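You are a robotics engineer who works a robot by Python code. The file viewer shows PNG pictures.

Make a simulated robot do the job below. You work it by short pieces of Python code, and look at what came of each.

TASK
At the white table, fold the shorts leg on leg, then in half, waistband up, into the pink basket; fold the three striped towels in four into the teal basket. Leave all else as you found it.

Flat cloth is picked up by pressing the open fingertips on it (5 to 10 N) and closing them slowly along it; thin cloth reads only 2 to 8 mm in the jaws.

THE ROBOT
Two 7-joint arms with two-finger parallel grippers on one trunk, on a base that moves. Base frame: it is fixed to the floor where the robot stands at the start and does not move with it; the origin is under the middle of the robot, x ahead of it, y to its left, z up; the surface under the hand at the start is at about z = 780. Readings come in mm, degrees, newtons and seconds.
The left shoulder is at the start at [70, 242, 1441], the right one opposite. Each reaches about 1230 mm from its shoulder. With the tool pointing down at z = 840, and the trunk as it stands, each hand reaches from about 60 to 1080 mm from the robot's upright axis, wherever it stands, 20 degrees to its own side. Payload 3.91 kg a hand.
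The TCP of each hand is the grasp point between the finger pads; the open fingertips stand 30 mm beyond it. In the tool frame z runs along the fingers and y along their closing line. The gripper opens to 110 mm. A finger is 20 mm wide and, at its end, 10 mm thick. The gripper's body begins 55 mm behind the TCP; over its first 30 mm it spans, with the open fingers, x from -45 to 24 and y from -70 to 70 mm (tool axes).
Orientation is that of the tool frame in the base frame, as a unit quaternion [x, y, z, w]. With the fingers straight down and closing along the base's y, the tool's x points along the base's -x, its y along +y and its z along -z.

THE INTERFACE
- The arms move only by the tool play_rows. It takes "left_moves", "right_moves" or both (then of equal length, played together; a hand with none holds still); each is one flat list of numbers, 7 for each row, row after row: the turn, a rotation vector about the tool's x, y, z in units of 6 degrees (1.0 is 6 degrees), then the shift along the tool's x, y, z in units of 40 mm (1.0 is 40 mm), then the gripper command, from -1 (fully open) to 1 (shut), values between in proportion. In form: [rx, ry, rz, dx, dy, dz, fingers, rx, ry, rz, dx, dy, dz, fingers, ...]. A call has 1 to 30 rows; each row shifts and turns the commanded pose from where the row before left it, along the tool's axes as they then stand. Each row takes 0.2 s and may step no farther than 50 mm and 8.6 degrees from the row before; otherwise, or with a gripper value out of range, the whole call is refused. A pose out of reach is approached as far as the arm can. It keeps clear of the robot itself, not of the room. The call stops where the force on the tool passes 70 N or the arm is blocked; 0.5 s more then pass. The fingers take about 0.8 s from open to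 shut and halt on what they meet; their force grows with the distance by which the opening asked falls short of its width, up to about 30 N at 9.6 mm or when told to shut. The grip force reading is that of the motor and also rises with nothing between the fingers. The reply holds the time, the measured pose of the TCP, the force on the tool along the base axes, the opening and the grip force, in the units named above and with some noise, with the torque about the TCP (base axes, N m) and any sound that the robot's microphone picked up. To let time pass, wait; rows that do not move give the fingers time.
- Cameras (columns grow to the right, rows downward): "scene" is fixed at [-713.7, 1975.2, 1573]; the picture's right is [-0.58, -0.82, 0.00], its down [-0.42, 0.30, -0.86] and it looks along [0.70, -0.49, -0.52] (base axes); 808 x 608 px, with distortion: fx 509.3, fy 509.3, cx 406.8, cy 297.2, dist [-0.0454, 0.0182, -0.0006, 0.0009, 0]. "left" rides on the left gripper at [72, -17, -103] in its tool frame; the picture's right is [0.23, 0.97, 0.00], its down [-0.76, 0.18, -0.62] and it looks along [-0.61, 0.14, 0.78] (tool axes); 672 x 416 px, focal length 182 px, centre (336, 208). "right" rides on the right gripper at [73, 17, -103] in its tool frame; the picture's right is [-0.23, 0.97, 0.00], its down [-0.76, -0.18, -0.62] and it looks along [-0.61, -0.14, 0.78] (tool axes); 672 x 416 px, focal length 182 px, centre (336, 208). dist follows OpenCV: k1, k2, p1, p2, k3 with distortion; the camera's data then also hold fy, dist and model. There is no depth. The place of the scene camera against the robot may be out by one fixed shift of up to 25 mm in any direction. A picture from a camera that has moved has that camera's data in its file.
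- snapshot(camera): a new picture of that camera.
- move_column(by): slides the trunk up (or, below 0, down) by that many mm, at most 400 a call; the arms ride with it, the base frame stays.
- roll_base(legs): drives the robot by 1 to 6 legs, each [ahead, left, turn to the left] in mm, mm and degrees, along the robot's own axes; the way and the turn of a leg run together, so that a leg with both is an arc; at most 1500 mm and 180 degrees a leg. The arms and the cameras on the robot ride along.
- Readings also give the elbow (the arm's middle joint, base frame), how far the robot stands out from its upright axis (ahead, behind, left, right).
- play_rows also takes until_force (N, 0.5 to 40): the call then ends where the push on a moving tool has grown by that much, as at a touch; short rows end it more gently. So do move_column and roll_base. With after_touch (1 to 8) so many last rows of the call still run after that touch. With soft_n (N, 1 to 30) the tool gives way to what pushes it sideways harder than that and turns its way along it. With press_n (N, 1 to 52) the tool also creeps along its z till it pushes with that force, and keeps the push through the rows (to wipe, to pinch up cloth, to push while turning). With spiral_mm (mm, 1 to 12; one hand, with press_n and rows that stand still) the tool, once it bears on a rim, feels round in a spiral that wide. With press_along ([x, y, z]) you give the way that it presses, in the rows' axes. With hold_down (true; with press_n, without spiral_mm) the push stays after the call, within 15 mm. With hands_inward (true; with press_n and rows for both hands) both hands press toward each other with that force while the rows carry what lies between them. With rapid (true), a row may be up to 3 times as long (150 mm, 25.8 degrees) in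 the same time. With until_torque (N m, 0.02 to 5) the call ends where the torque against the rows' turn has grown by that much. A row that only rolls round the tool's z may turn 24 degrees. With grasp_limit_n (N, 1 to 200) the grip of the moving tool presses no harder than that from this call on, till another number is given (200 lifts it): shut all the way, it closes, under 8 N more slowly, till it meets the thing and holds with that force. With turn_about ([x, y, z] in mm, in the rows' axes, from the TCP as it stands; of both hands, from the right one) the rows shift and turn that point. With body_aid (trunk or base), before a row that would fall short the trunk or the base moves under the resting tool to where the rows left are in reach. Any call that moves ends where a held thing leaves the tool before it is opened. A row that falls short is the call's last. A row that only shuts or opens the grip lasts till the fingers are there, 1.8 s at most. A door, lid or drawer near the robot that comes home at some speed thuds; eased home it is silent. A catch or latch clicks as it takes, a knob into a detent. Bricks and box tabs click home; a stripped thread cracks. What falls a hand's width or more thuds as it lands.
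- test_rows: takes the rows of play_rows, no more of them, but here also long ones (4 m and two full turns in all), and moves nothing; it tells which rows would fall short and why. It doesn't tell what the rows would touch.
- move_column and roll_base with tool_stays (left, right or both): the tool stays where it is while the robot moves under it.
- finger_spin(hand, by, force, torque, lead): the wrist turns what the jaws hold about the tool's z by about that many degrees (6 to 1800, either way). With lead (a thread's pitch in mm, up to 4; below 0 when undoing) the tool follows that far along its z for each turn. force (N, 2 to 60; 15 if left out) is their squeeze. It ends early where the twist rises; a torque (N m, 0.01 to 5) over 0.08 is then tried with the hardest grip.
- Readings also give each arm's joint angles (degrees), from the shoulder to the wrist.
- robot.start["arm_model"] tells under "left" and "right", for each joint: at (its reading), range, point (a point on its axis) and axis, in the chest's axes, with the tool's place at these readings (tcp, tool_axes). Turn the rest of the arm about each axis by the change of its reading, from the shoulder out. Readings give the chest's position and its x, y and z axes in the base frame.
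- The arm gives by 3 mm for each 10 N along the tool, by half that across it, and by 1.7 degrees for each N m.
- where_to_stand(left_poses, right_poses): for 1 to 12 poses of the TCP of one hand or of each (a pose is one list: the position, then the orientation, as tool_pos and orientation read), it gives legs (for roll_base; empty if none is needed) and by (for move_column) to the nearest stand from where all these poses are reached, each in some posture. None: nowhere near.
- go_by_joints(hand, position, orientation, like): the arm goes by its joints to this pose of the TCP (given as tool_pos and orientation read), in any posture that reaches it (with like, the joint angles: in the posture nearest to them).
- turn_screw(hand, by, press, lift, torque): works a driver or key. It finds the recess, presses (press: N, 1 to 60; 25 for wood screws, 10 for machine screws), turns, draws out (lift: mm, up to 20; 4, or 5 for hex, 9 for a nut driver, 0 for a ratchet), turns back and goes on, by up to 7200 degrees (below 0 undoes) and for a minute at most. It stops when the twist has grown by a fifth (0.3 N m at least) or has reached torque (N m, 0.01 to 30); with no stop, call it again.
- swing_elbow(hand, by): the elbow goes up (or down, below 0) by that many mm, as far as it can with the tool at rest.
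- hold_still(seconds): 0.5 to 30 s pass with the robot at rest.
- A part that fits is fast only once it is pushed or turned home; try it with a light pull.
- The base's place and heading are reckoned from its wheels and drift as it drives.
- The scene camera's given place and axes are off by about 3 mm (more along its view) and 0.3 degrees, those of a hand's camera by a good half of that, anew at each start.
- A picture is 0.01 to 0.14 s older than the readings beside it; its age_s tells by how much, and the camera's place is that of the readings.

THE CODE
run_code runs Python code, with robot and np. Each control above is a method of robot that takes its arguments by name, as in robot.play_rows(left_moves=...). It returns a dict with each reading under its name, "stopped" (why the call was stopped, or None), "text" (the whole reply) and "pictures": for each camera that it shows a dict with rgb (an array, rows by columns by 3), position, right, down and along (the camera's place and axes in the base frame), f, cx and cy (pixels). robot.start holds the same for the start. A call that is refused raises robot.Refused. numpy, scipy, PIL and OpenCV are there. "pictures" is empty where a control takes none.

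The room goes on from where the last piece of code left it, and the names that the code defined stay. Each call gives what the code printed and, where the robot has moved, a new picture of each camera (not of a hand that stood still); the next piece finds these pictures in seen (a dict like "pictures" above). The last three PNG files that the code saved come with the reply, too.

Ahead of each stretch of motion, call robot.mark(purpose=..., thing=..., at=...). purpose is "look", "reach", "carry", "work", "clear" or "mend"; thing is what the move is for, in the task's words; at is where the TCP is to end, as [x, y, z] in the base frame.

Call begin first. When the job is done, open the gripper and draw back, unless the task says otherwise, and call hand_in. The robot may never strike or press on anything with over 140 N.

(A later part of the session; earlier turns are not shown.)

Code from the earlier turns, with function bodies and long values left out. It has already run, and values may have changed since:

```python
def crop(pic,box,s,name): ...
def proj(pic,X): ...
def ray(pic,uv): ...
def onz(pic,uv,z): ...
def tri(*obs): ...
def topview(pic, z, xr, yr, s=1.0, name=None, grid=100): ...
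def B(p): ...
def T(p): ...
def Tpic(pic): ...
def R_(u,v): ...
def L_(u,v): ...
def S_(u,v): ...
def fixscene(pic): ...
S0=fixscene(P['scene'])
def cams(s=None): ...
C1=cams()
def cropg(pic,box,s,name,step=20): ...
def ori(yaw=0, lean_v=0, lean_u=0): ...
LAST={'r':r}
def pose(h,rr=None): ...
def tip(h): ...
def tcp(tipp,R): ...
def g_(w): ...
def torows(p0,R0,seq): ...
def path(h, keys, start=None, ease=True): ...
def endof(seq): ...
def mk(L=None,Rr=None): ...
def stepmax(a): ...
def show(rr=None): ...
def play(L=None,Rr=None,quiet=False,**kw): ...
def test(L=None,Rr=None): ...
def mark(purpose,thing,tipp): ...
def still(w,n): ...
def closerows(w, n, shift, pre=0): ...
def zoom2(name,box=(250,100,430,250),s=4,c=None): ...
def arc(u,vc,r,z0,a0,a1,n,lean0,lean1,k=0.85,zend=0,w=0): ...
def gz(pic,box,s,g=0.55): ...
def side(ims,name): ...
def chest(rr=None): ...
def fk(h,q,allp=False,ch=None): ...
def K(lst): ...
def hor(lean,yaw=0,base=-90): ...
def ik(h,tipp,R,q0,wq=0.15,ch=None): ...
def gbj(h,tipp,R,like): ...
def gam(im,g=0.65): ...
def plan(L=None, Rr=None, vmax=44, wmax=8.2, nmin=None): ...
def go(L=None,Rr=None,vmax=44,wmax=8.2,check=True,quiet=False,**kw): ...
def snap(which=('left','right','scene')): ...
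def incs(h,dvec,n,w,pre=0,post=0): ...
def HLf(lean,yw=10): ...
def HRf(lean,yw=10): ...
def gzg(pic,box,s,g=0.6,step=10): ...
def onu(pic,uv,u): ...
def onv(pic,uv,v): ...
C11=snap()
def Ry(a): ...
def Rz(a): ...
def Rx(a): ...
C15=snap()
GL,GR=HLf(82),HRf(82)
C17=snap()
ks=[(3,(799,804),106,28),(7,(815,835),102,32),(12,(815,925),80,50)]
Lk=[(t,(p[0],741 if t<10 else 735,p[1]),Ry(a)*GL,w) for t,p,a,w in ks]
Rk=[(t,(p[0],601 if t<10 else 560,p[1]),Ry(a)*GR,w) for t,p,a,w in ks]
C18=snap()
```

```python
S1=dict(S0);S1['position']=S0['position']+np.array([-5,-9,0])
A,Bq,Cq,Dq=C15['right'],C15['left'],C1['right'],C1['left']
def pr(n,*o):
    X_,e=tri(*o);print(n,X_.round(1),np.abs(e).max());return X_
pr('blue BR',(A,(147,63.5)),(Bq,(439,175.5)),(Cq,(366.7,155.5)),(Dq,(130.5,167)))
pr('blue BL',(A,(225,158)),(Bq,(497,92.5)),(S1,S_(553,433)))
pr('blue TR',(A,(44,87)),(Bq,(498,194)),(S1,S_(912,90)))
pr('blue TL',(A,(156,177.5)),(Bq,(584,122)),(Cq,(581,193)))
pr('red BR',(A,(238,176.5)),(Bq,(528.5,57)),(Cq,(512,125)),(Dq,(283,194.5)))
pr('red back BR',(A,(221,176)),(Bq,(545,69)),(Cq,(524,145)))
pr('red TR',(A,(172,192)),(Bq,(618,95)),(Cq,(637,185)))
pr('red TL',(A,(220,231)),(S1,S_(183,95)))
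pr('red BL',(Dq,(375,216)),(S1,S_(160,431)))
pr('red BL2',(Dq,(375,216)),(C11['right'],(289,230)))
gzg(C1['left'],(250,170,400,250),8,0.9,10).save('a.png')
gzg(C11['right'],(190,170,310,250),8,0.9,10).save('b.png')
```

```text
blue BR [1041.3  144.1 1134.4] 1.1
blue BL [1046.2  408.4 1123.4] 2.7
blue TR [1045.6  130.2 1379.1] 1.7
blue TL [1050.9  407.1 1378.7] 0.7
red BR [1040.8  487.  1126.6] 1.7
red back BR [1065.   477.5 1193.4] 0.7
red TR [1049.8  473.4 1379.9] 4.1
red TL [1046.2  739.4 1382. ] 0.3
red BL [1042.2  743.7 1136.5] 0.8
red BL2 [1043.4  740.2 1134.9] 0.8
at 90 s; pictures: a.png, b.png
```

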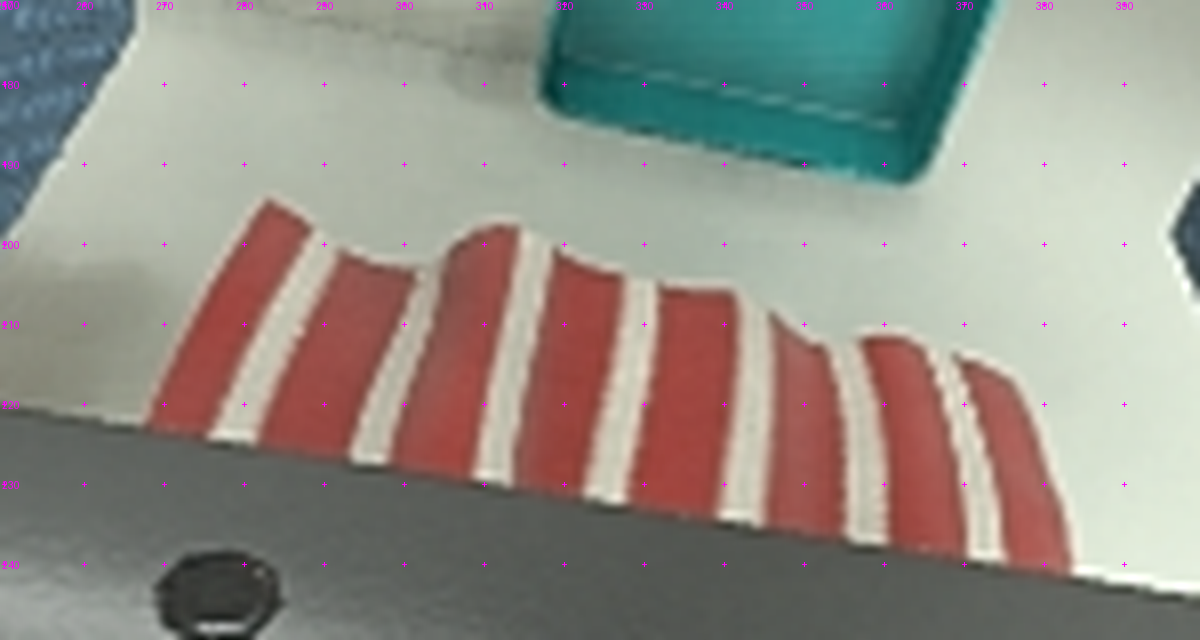

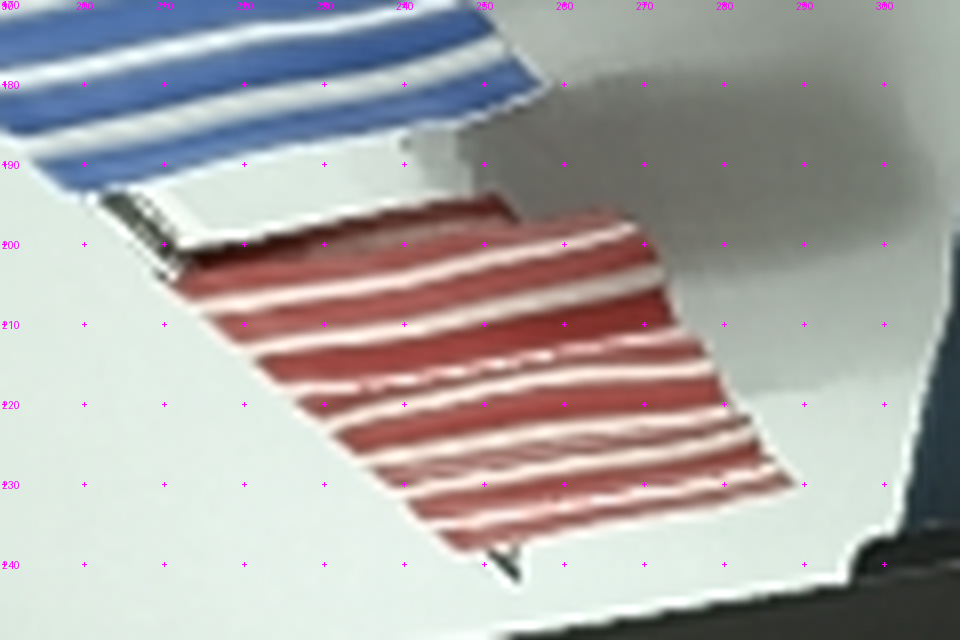

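```python
show()
def PL(lean,yaw=0): return Rz(yaw)*ori(yaw=-90,lean_u=-lean)
def PR(lean,yaw=0): return Rz(yaw)*ori(yaw=90,lean_u=-lean)
Lk=[(6,(885,732,955),PL(45),55),(12,(965,728,1020),PL(92),60),(18,(1000,726,1100),PL(135),60)]
Rk=[(6,(885,540,955),PR(45),55),(12,(965,512,1020),PR(92),60),(18,(1000,503,1100),PR(135),60)]
# dry run of the whole first towel's first half (nothing moves)
def pair(c,yaw,lean,half,w=0):
    c=np.array(c,float);d=Rz(yaw).apply([0,half,0])
    return (c+d,PL(lean,yaw),w),(c-d,PR(lean,yaw),w)
seq=[pair((1050,614,1150),0,135,111),pair((950,614,1190),0,100,120),pair((820,610,1270),0,55,121),pair((725,590,1300),0,22,121),pair((720,520,1280),-45,22,121),pair((720,450,1225),-90,22,121),pair((720,205,985),-90,10,121),pair((720,415,800),-90,32,121)]
test(K([k[1:] for k in Lk]+[s[0] for s in seq]),K([k[1:] for k in Rk]+[s[1] for s in seq]))
for h,ks_,i in (('left',Lk,0),('right',Rk,1)):
    q=LAST['r'][h+'_joint angles']
    for p,R,w in [k[1:] for k in ks_]+[s[i] for s in seq]:
        q,e=ik(h,p,R,q);pj=fk(h,q,True)[2];print(h,q.round(),round(e,1),pj[3].round(),pj[5].round())
```

```text
t 90.5 stopped: None
left tip [815.  735.2 924.2] z [ 0.03 -0.17 -0.98] y [ 1.   -0.02  0.04] F [ 0.1 -0.1 -0.3] w 49.6 gf 0.2 elbow [ 431. 1100. 1230.] j [ 35.  63. -58. 115.  67. -74. -47.]
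right tip [815.4 560.3 924.1] z [ 0.03  0.17 -0.99] y [-1.   -0.03 -0.04] F [-0.7  0.1  0.6] w 50.0 gf 0.0 elbow [ 717.   25. 1145.] j [ 55.  17. -84. 103.  56. -82.  -8.]
["left joints allow a turn about the tool's z of: [120.0, -250.0]", "right joints allow a turn about the tool's z of: [220.0, -180.0]", 'trunk travel left (down, up): [-886.0, 54.0]']
left_moves 11 rows; max step 346.1 mm 47.0 deg
right_moves 11 rows; max step 346.1 mm 47.0 deg
left hand would fall short: row 6, 7, 8 (row 6: joint 4 at its end (1 is at the shoulder); short by 19.0 mm and 5.0 degrees; the last pose is in reach with the trunk moved by -400.0 mm; with body_aid the robot looks for a place from which the rows are in reach)
left [ 30.  63. -61. 121.  14. -58. -21.] 0.1 [ 411. 1104. 1213.] [ 729.  732. 1111.]
left [ 27.  58. -64. 112. -54. -53.  21.] 0.1 [ 419. 1076. 1166.] [ 745.  728. 1012.]
left [ 31.  48. -64.  94. -99. -73.  48.] 0.1 [ 475. 1016. 1117.] [844. 726. 945.]
left [ 35.  47. -61.  92. -97. -68.  48.] 0.0 [ 503. 1008. 1127.] [894. 725. 994.]
left [ 33.  65. -60. 124. -48. -56.  16.] 0.2 [ 415. 1112. 1233.] [ 733.  734. 1152.]
left [ 45.  77. -48. 143.  36. -71. -24.] 13.7 [ 383. 1155. 1350.] [ 655.  738. 1401.]
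left [  56.   70.  -41.  143.   78. -100.  -27.] 10.3 [ 444. 1137. 1346.] [ 657.  714. 1508.]
left [ 57.  57. -46. 133.  79. -93. -69.] 0.1 [ 541. 1076. 1288.] [ 747.  664. 1484.]
left [  58.   38.  -54.  121.   83.  -94. -108.] 0.1 [ 653.  949. 1226.] [ 841.  533. 1429.]
left [  50.   11.  -70.   99.   54.  -94. -105.] 0.2 [ 685.  709. 1102.] [ 841.  243. 1202.]
left [  39.   36.  -73.   98.   68.  -55. -130.] 0.1 [ 557.  930. 1091.] [841. 532. 987.]
right [ 52.  16. -88. 106.   8. -91.  -1.] 0.0 [ 700.   40. 1120.] [ 730.  540. 1111.]
right [ 49.  18. -92.  99. -43. -86.   7.] 0.0 [ 678.   23. 1099.] [ 745.  512. 1012.]
right [ 50.  15. -92.  82. -84. -91.  22.] 0.1 [ 689.   54. 1102.] [844. 503. 945.]
right [ 54.  14. -89.  81. -82. -87.  23.] 0.0 [ 711.   57. 1129.] [894. 503. 994.]
right [ 55.  21. -87. 112. -44. -90.  -2.] 0.2 [ 708.   -6. 1151.] [ 733.  494. 1152.]
right [  74.   19.  -82.  131.   23. -114.    3.] 0.3 [ 785.   19. 1303.] [ 640.  489. 1396.]
right [  80.   19.  -73.  132.   70. -113.   16.] 0.0 [ 797.   13. 1366.] [ 643.  469. 1504.]
right [  91.   15.  -85.  136.   89. -114.   76.] 0.2 [ 811.   51. 1458.] [ 576.  493. 1484.]
right [  88.   12.  -90.  131.   99. -110.  122.] 0.0 [ 815.   81. 1421.] [ 599.  532. 1429.]
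right [  74.   50. -112.  142.   57.  -88.   98.] 0.2 [ 638. -240. 1326.] [ 599.  244. 1202.]
right [  57.   13. -113.  107.   59. -105.  108.] 0.3 [ 722.   71. 1141.] [599. 531. 987.]
at 90 s; pictures: scene
```

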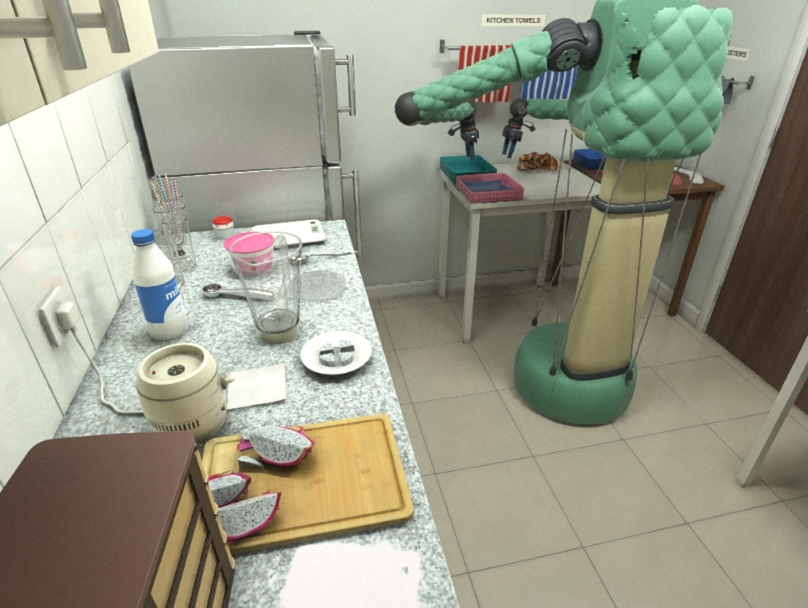

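```python
mark('reach','red striped towel',(1050,614,1150))
r=go(Lk,Rk)
C19=snap()
side([gzg(C19['left'],(260,40,480,240),4,0.9,20),gzg(C19['right'],(200,40,420,240),4,0.9,20)],'a.png')
```

```text
t 95.3 stopped: None
left tip [1000.6  725.6 1099.4] z [ 0.71 -0.    0.71] y [-0.71 -0.    0.71] F [-1.   0.3  0.3] w 58.5 gf 0.0 elbow [ 413.  971. 1048.] j [  17.   42.  -42.   95. -112.  -61.   52.]
right tip [1000.   502.6 1099.4] z [ 0.71 -0.    0.7 ] y [ 0.7   0.   -0.71] F [ 0.7 -0.8  0.1] w 59.2 gf 0.0 elbow [ 732.   56. 1158.] j [  59.   14. -104.   84.  -75. -100.   22.]
["left joints allow a turn about the tool's z of: [250.0, -120.0]", "right joints allow a turn about the tool's z of: [150.0, -200.0]", 'trunk travel left (down, up): [-886.0, 54.0]']
at 95 s; pictures: scene, right, left, a.png
```

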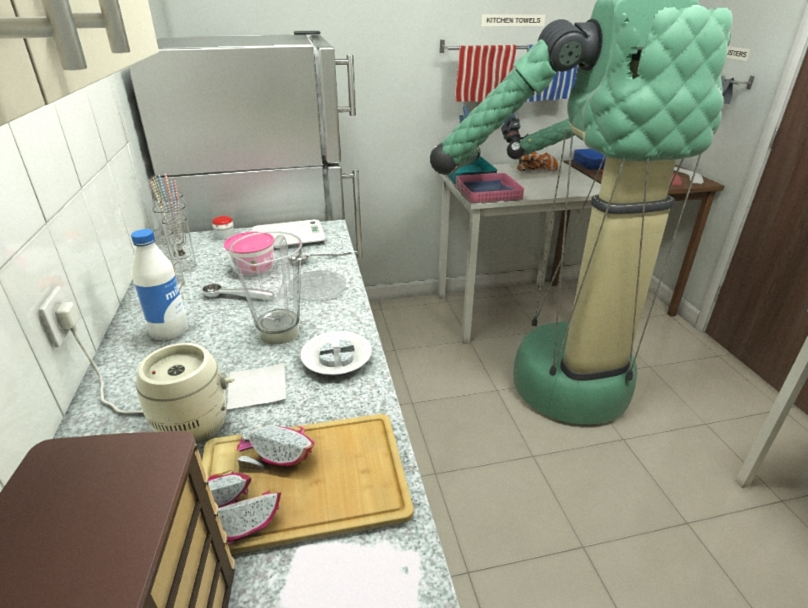

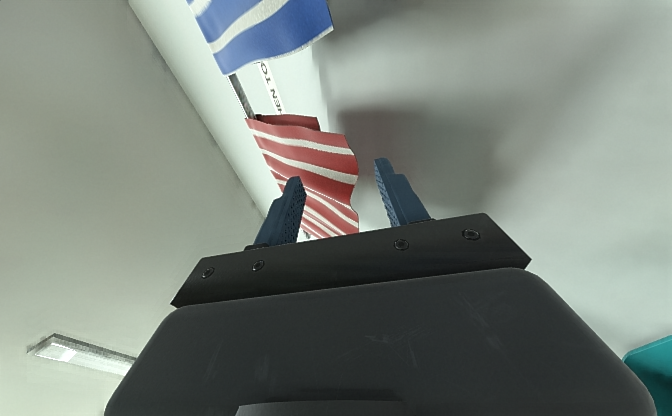

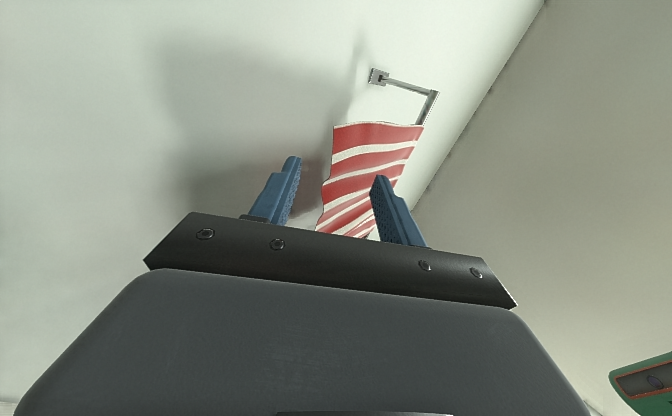

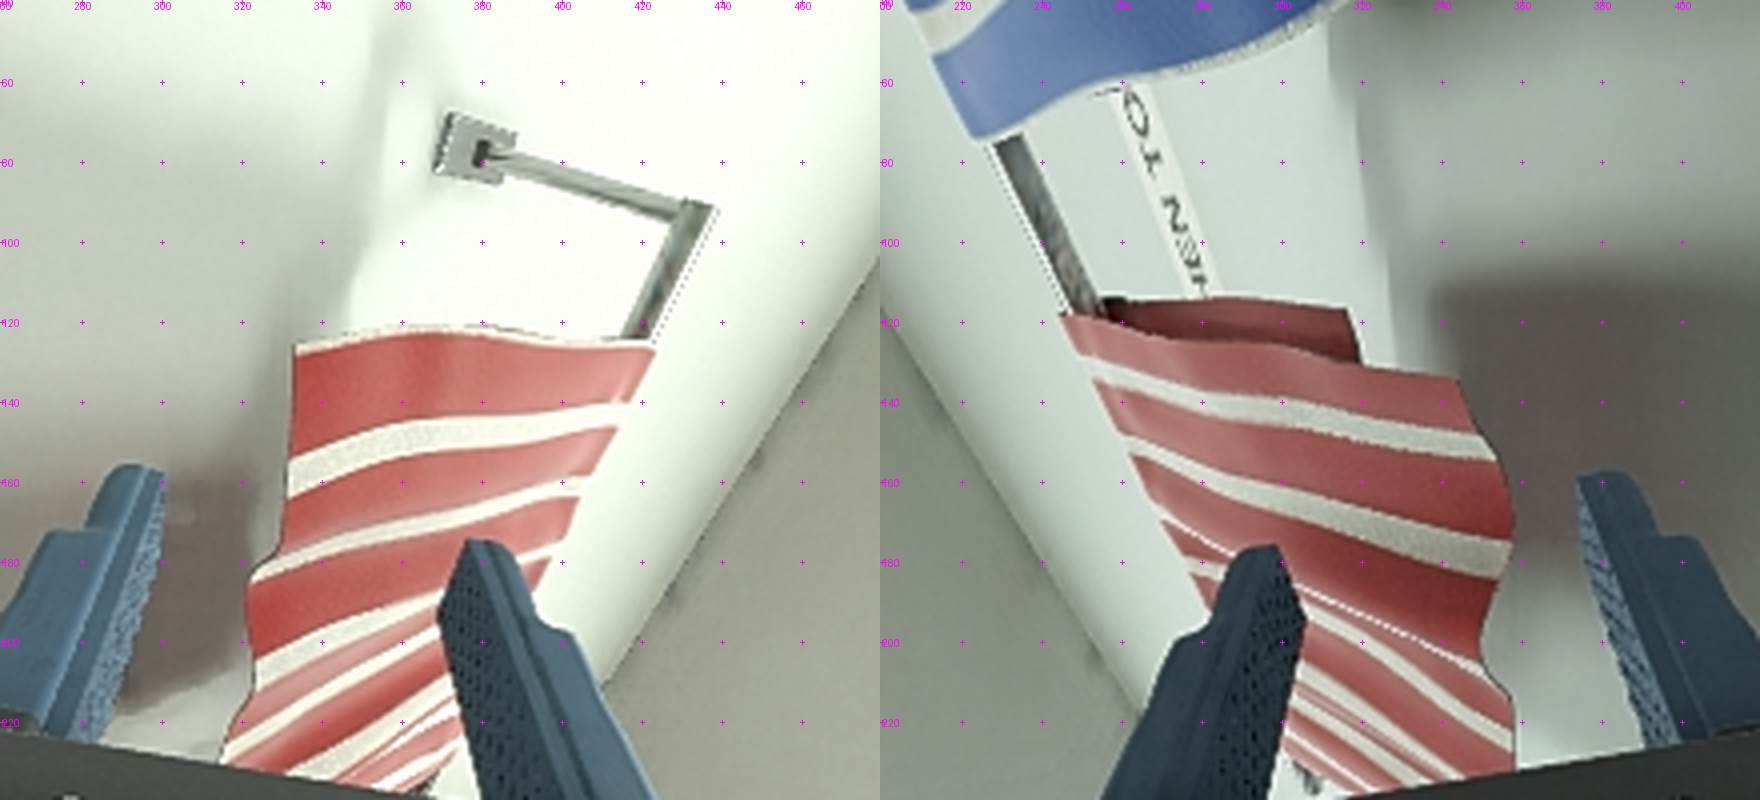

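```python
pr('red BL',(C19['left'],(333,125)),(Dq,(375,216)),(C11['right'],(289,230)))
pr('red BR',(C19['right'],(344,134)),(Bq,(528.5,57)),(Cq,(512,125)),(Dq,(283,194.5)))
pr('red TL',(C19['left'],(423,126)),(A,(220,231)),(S1,S_(183,95)))
pr('red TR',(C19['right'],(245,118)),(Bq,(618,95)),(A,(172,192)))
pr('back BR',(C19['right'],(316,116.5)),(A,(221,176)),(Bq,(545,69)),(Cq,(524,145)))
print('bracket',onz(C19['left'],(378,77),1372),'rail end',onz(C19['left'],(435,90),1372))
for uv in [(333,125),(331.5,158),(322,183),(323,206)]: print(onz(C19['left'],uv,1131).round(1))
for uv in [(344,134),(352,151),(356,179),(349,205)]: print(onz(C19['right'],uv,1128).round(1))
```

```text
red BL [1046.6  745.3 1134.8] 5.3
red BR [1041.6  486.8 1125.6] 4.0
red TL [1047.4  740.9 1382.6] 1.3
red TR [1047.9  471.9 1379. ] 2.5
back BR [1065.9  476.7 1193.3] 2.5
bracket [1172.73413716  794.72234983 1372.        ] rail end [1053.71581927  799.98316344 1372.        ]
[1043.7  751.5 1131. ]
[1036.4  720.6 1131. ]
[1042.3  686.  1131. ]
[1032.8  657.5 1131. ]
[1047.   485.1 1128. ]
[1053.7  505.8 1128. ]
[1051.8  539.8 1128. ]
[1031.9  565.3 1128. ]
at 95 s; pictures: none, as the robot has not moved
```

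```python
mark('reach','red striped towel',(1052,617,1150))
r=go([(6,(1047,733,1152),PL(135),56),(11,(1047,733,1152),PL(135),0),(12,(1047,733,1152),PL(135),0)],
     [(6,(1058,502,1147),PR(135),56),(11,(1058,502,1147),PR(135),0),(12,(1058,502,1147),PR(135),0)])
C20=snap(('left','right'))
side([gz(C20['left'],(280,80,420,240),6,0.9),gz(C20['right'],(250,80,390,240),6,0.9)],'a.png')
def keys2(lst):
    # lst: (t, centre, yaw, lean, half, w)
    o=[(x[0],)+pair(*x[1:]) for x in lst]
    return [(t,)+l for t,l,_ in o],[(t,)+r_ for t,_,r_ in o]
pull=[(5,(985,615,1170),0,100,120),(11,(880,608,1240),0,55,121),(18,(755,590,1300),-4,10,121),(23,(725,530,1290),-40,8,121),(29,(720,470,1245),-90,14,121)]
Lk,Rk=keys2(pull);La,Ra=plan(Lk,Rk);print(len(La));test(La[1::2],Ra[1::2])
```

```text
t 103.5 stopped: None
left tip [1046.9  733.  1151.7] z [0.71 0.   0.71] y [-0.71  0.    0.71] F [-1.1  0.4  0.2] w 2.0 gf 29.7 elbow [ 446.  969. 1059.] j [  22.   41.  -40.   95. -109.  -56.   51.]
right tip [1058.7  502.4 1146.9] z [ 0.71 -0.    0.71] y [ 0.71  0.   -0.71] F [ 0.4 -0.8  0.1] w 2.0 gf 5.2 elbow [ 751.   59. 1187.] j [  62.   14. -101.   81.  -72.  -96.   24.]
["left joints allow a turn about the tool's z of: [250.0, -120.0]", "right joints allow a turn about the tool's z of: [150.0, -210.0]", 'trunk travel left (down, up): [-886.0, 54.0]']
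40
left_moves 20 rows; max step 51.4 mm 15.8 deg
right_moves 20 rows; max step 34.8 mm 15.8 deg
every row is in reach
at 104 s; pictures: scene, right, left, a.png
```

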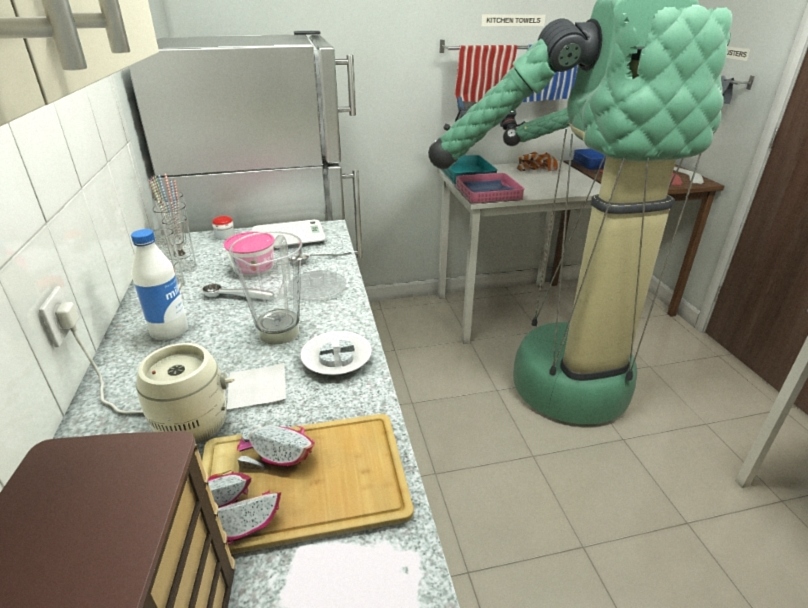

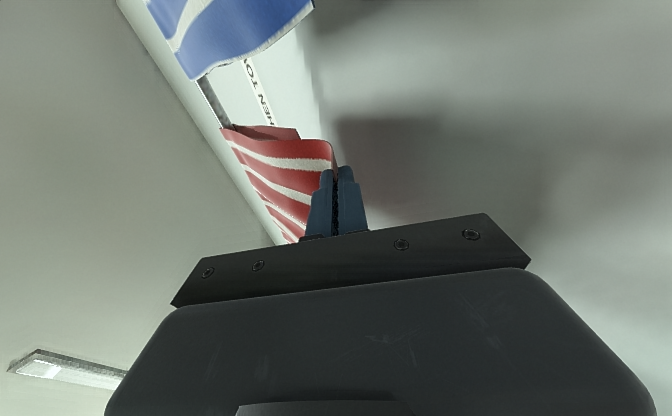

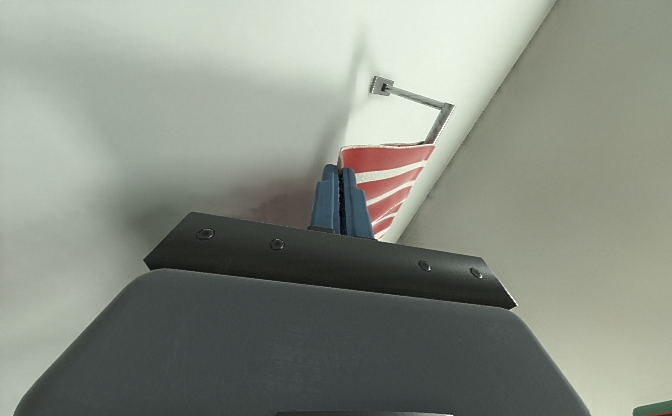

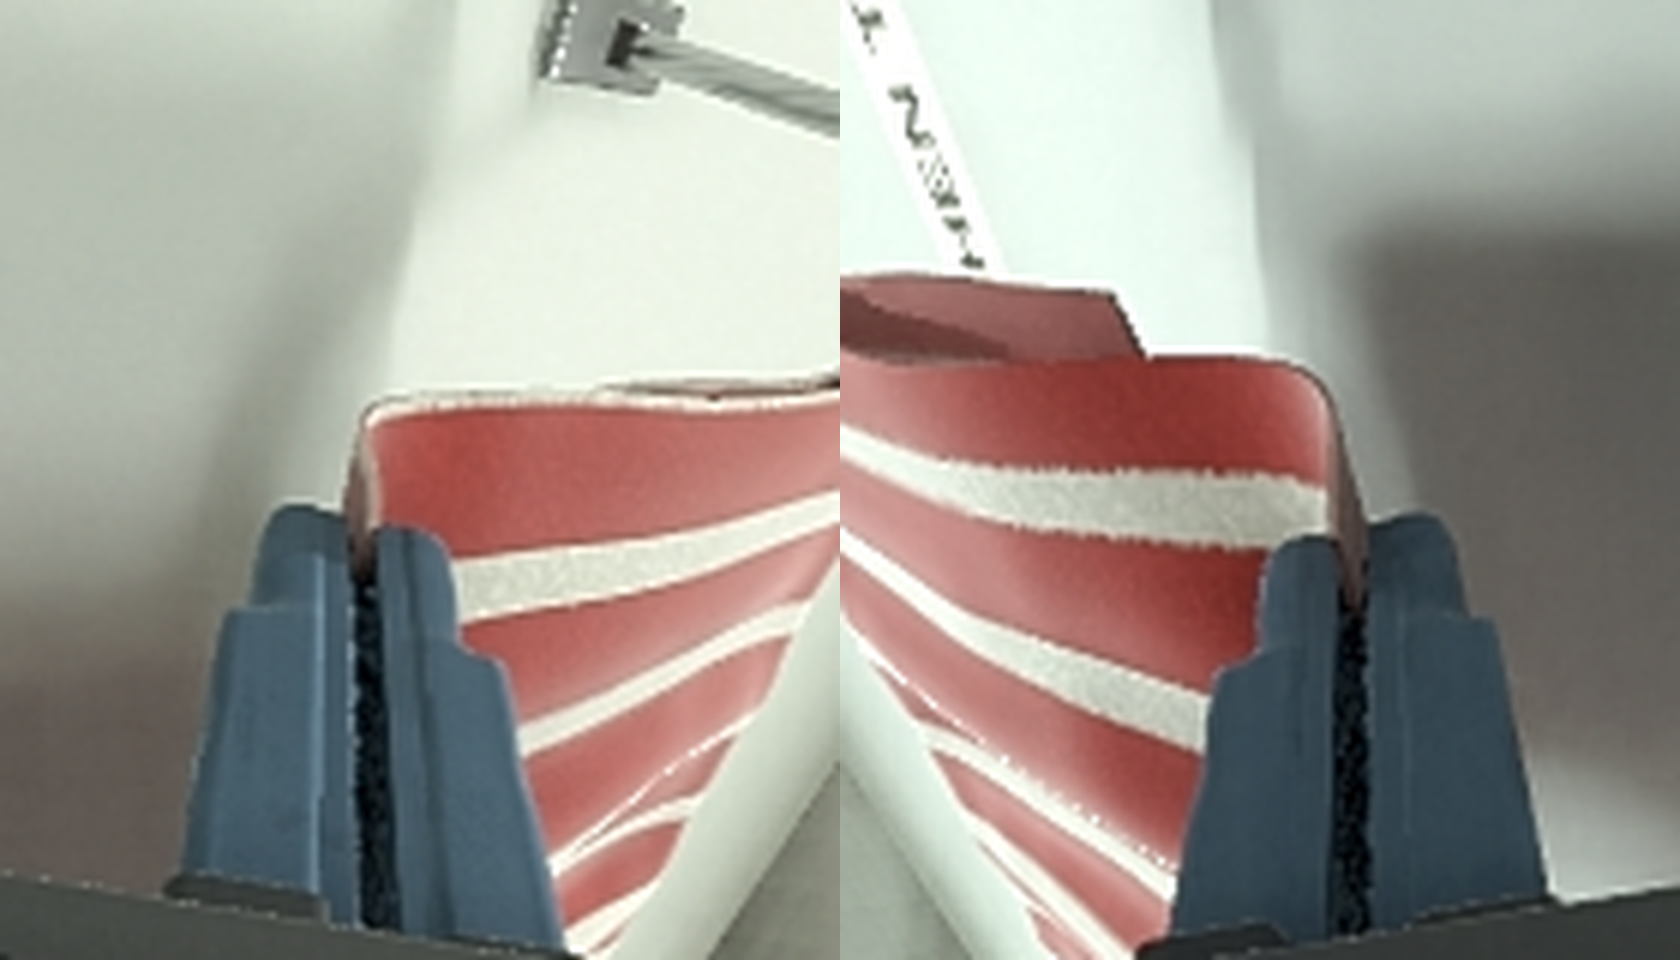

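```python
pull=[(5,(995,616,1170),0,103,119),(12,(880,608,1240),0,55,120),(20,(745,588,1305),-4,8,120)]
Lk,Rk=keys2(pull)
mark('carry','red striped towel',(745,588,1305))
r=go(Lk,Rk)
C21=snap()
gz(C21['scene'],(400,0,620,220),5,0.8).save('a.png')
```

```text
t 108.9 stopped: None
left tip [ 753.   707.7 1305.5] z [ 0.14 -0.01 -0.99] y [ 0.99 -0.07  0.14] F [-0.1 -0.   0. ] w 2.0 gf 30.1 elbow [ 487. 1115. 1348.] j [  62.   66.  -45.  137.   88. -107.  -30.]
right tip [ 736.8  468.5 1305.2] z [ 0.14 -0.01 -0.99] y [-0.99  0.06 -0.14] F [ 0.2 -0.1  0.7] w 2.0 gf 5.8 elbow [ 799.   -2. 1387.] j [  83.   20.  -72.  127.   86. -109.   18.]
["left joints allow a turn about the tool's z of: [140.0, -200.0]", "right joints allow a turn about the tool's z of: [150.0, -190.0]", 'trunk travel left (down, up): [-886.0, 54.0]']
at 109 s; pictures: scene, right, left, a.png
```

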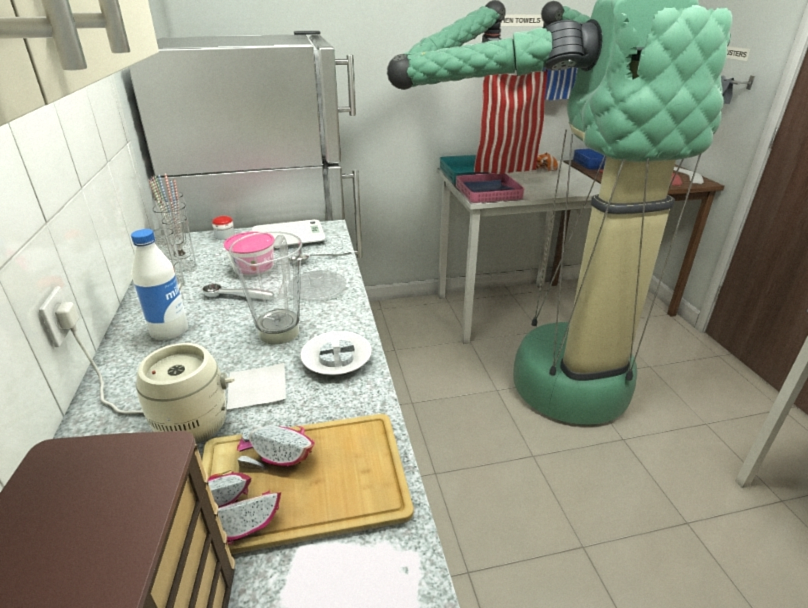

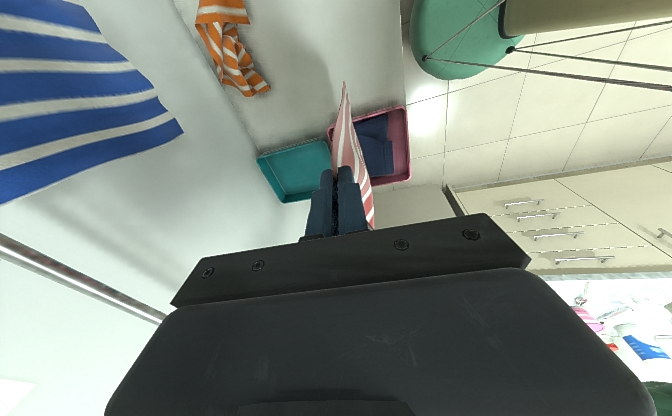

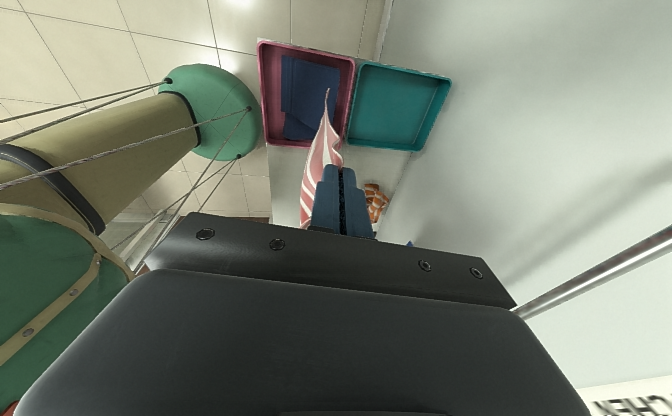

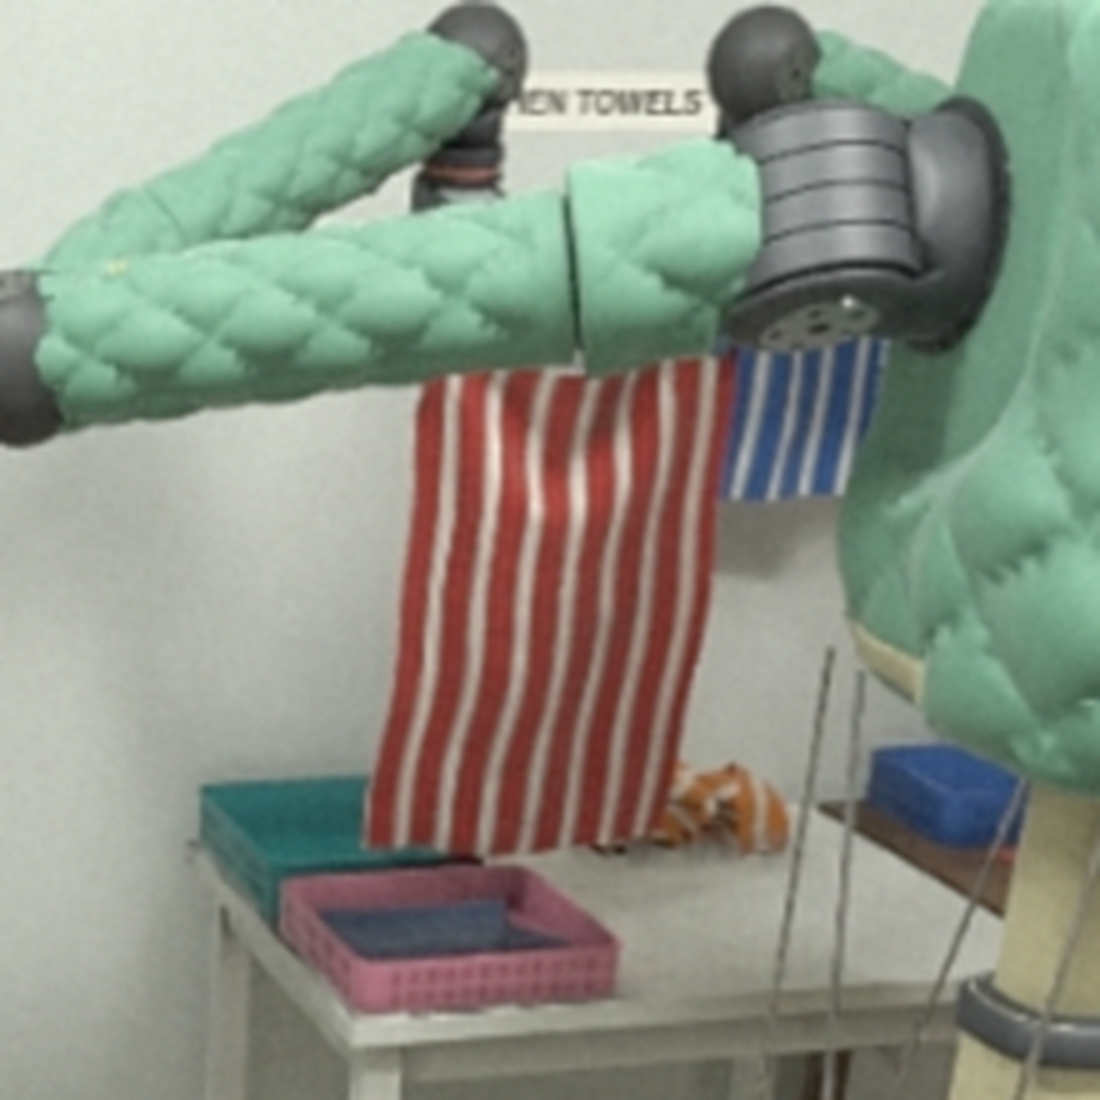

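```python
def Sfix(c):
    q=dict(c);q['position']=c['position']+np.array([-5,-9,0]);return q
C21=snap()
side([gzg(C21['left'],(285,70,375,235),6,0.9,10),gzg(C21['right'],(305,70,395,235),6,0.9,10),gzg(C21['scene'],(465,60,560,190),7,0.9,10)],'a.png')
```

```text
at 112 s; pictures: a.png
```

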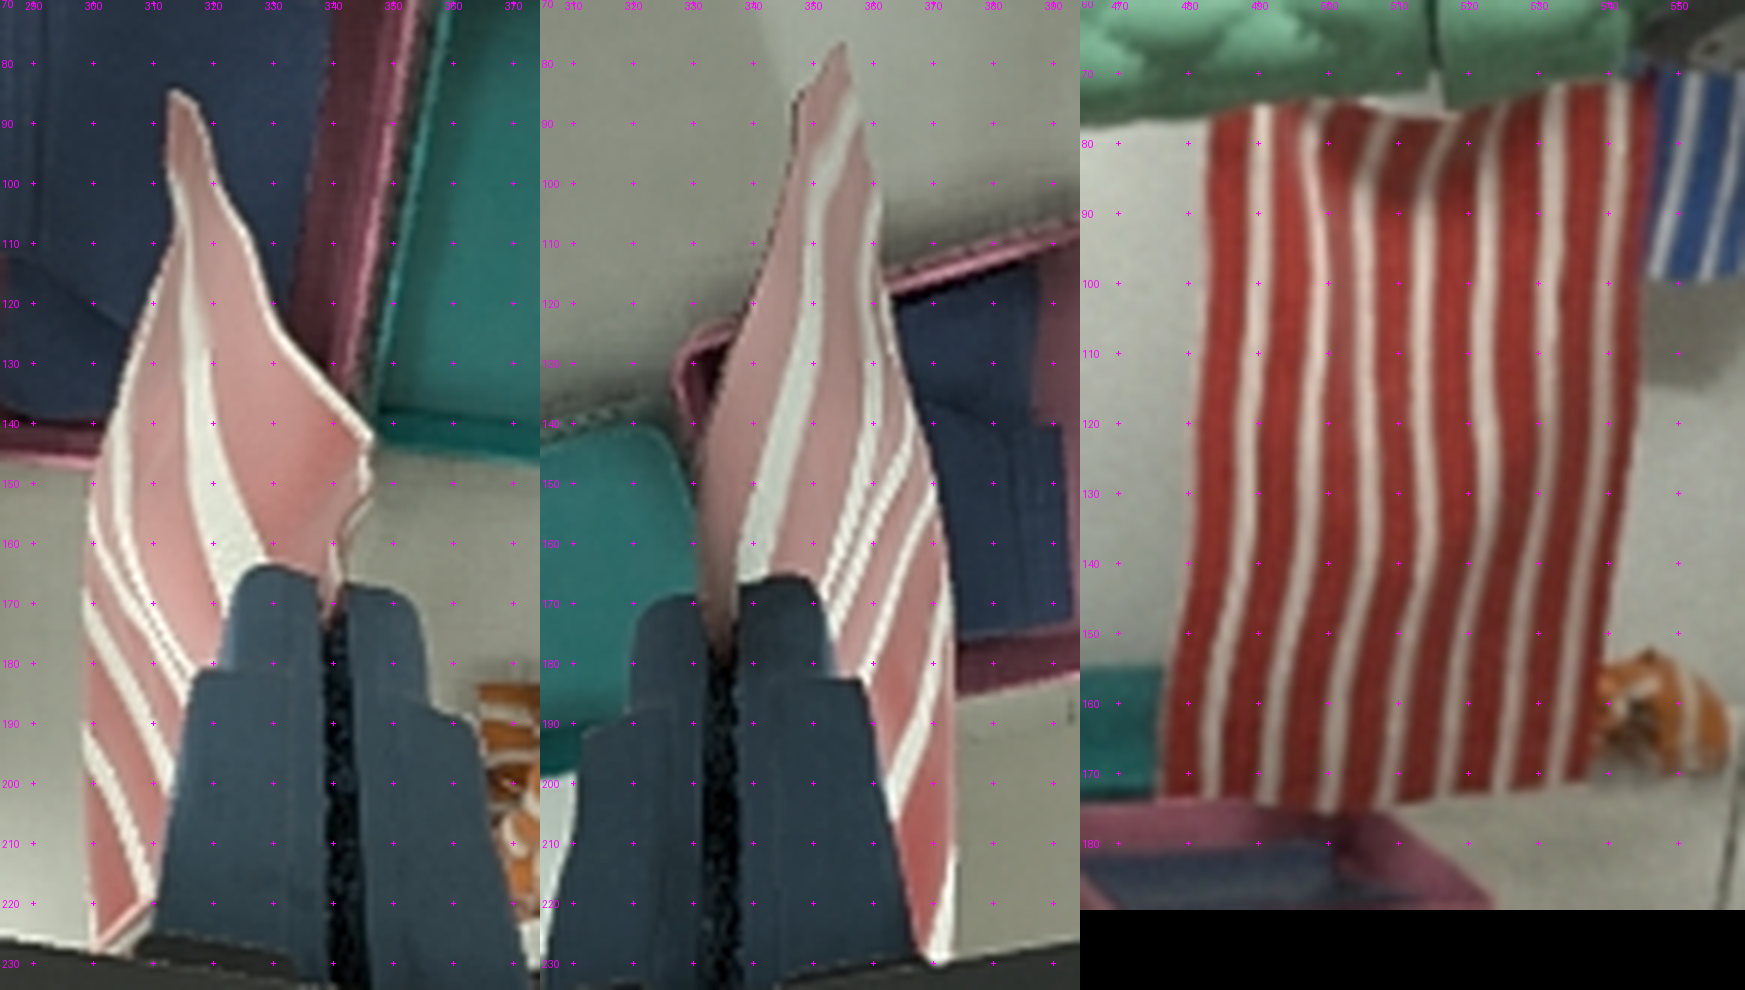

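```python
show()
sc=Sfix(C21['scene'])
pr('bot L',(C21['left'],(313,84.5)),(sc,(475,173.5)))
pr('bot R',(C21['right'],(355,76.5)),(sc,(537,171)))
print(onu(sc,(475,173.5),735),onu(sc,(537,171),720),onu(sc,(483,78),753),onu(sc,(546.5,72),737),onu(sc,(512,76.5),760))
print(proj(sc,tip('left')),proj(sc,tip('right')))
```

```text
t 108.9 stopped: None
left tip [ 753.   707.7 1305.5] z [ 0.14 -0.01 -0.99] y [ 0.99 -0.07  0.14] F [-0.1 -0.   0. ] w 2.0 gf 30.1 elbow [ 487. 1115. 1348.] j [  62.   66.  -45.  137.   88. -107.  -30.]
right tip [ 736.8  468.5 1305.2] z [ 0.14 -0.01 -0.99] y [-0.99  0.06 -0.14] F [ 0.2 -0.1  0.7] w 2.0 gf 5.8 elbow [ 799.   -2. 1387.] j [  83.   20.  -72.  127.   86. -109.   18.]
["left joints allow a turn about the tool's z of: [140.0, -200.0]", "right joints allow a turn about the tool's z of: [150.0, -190.0]", 'trunk travel left (down, up): [-886.0, 54.0]']
bot L [752.5 730.1 872.4] 2.1
bot R [738.2 432.  868.2] 0.6
[735.         742.0241446  878.39908816] [720.         443.03264294 874.65354226] [ 753.          728.5931676  1281.79927385] [ 737.          449.56456448 1300.81875599] [ 760.          595.500999   1283.34825975]
[488.1436753   71.85296135] [542.56464306  71.06002604]
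at 112 s; pictures: none, as the robot has not moved
```

```python
lay=[(7,(737,530,1295),-46,10,126),(13,(728,478,1268),-86,14,128.5),(17,(728,445,1212),-90,16,128.5),(23,(728,325,1092),-90,18,128.5),(29,(728,212,988),-90,18,128.5)]
Lk,Rk=keys2(lay)
mark('work','red striped towel',(728,212,988))
r=go(Lk,Rk)
C22=snap()
side([topview(C22['left'],783,(540,950),(120,540),1.8,None,50),topview(C22['right'],783,(540,950),(120,540),1.8,None,50)],'a.png')
gz(C22['scene'],(450,90,620,220),6,0.8).save('b.png')
```

```text
t 119.5 stopped: None
left tip [855.1 211.9 987. ] z [-0.   -0.31 -0.95] y [ 0.   -0.95  0.31] F [-0.3  0.2  0. ] w 2.0 gf 29.9 elbow [ 699.  756. 1135.] j [  54.   17.  -74.  102.   60.  -83. -104.]
right tip [599.3 212.  987.2] z [-0.   -0.31 -0.95] y [ 0.    0.95 -0.31] F [0.3 0.3 0.5] w 2.0 gf 5.4 elbow [ 725. -161. 1389.] j [  86.   38. -125.  141.   63.  -87.  110.]
["left joints allow a turn about the tool's z of: [70.0, -220.0]", "right joints allow a turn about the tool's z of: [70.0, -290.0]", 'trunk travel left (down, up): [-886.0, 54.0]']
at 120 s; pictures: scene, right, left, a.png, b.png
```

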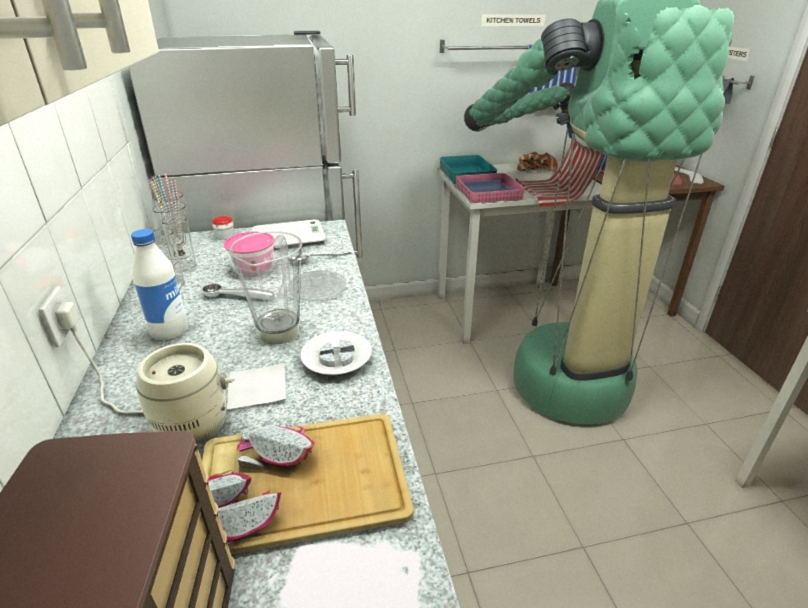

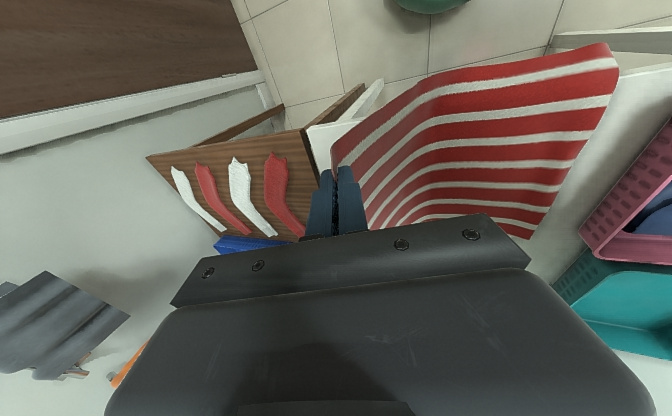

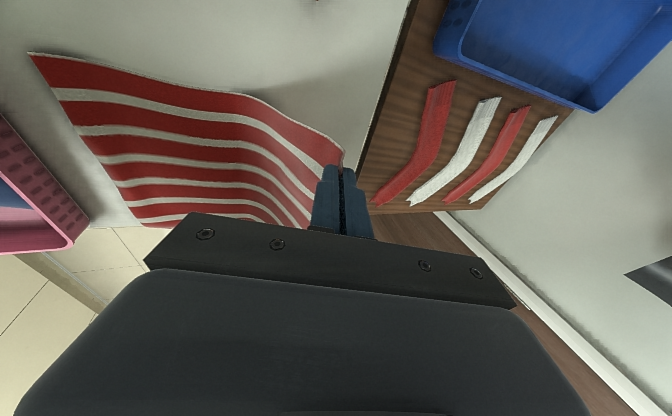

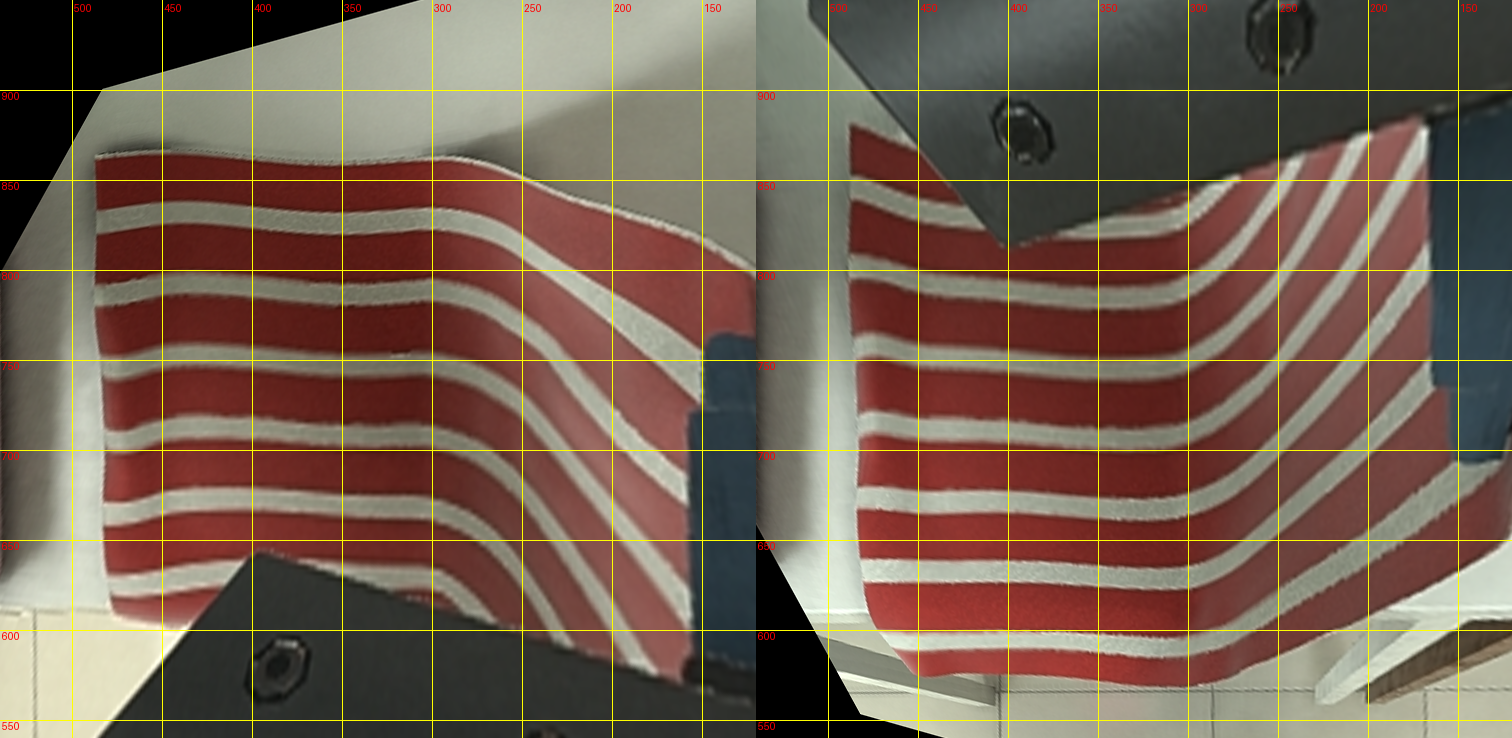

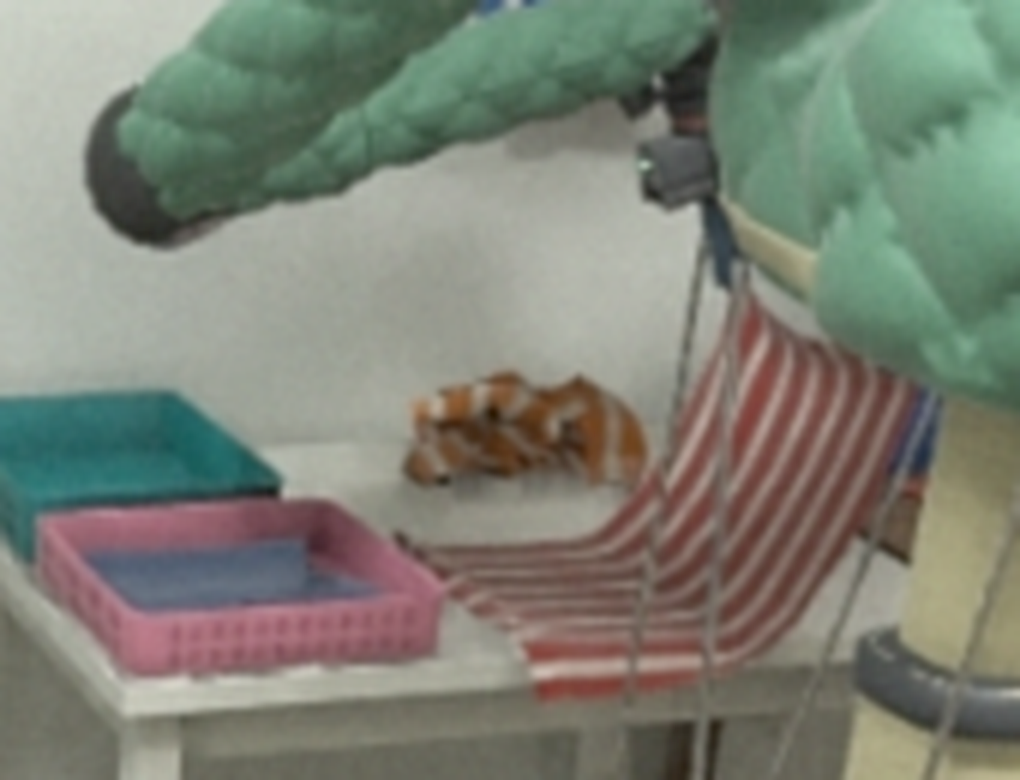

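```python
ret=[(5,(724,300,963),-90,18,128.5),(10,(720,395,890),-90,20,128.5),(16,(718,459,797),-90,22,128.5)]
Lk,Rk=keys2(ret)
mark('work','red striped towel',(718,459,797))
r=go(Lk,Rk)
C23=snap()
side([topview(C23['left'],786,(540,950),(200,540),1.8,None,50),topview(C23['right'],786,(540,950),(200,540),1.8,None,50)],'a.png')
gz(C23['scene'],(450,90,620,220),6,0.8).save('b.png')
```

```text
t 123.9 stopped: None
left tip [846.  459.3 796.3] z [-0.   -0.38 -0.93] y [ 0.   -0.93  0.38] F [-0.1  0.3  0.1] w 2.0 gf 30.3 elbow [ 560.  943. 1110.] j [  40.   39.  -74.  101.   62.  -62. -125.]
right tip [589.7 458.2 796. ] z [ 0.   -0.38 -0.93] y [-0.    0.93 -0.38] F [0.3 0.3 0.5] w 2.0 gf 5.9 elbow [ 771.  126. 1215.] j [  67.    6. -123.  110.   64.  -87.  117.]
["left joints allow a turn about the tool's z of: [50.0, -300.0]", "right joints allow a turn about the tool's z of: [80.0, -290.0]", 'trunk travel left (down, up): [-886.0, 54.0]']
at 124 s; pictures: scene, right, left, a.png, b.png
```

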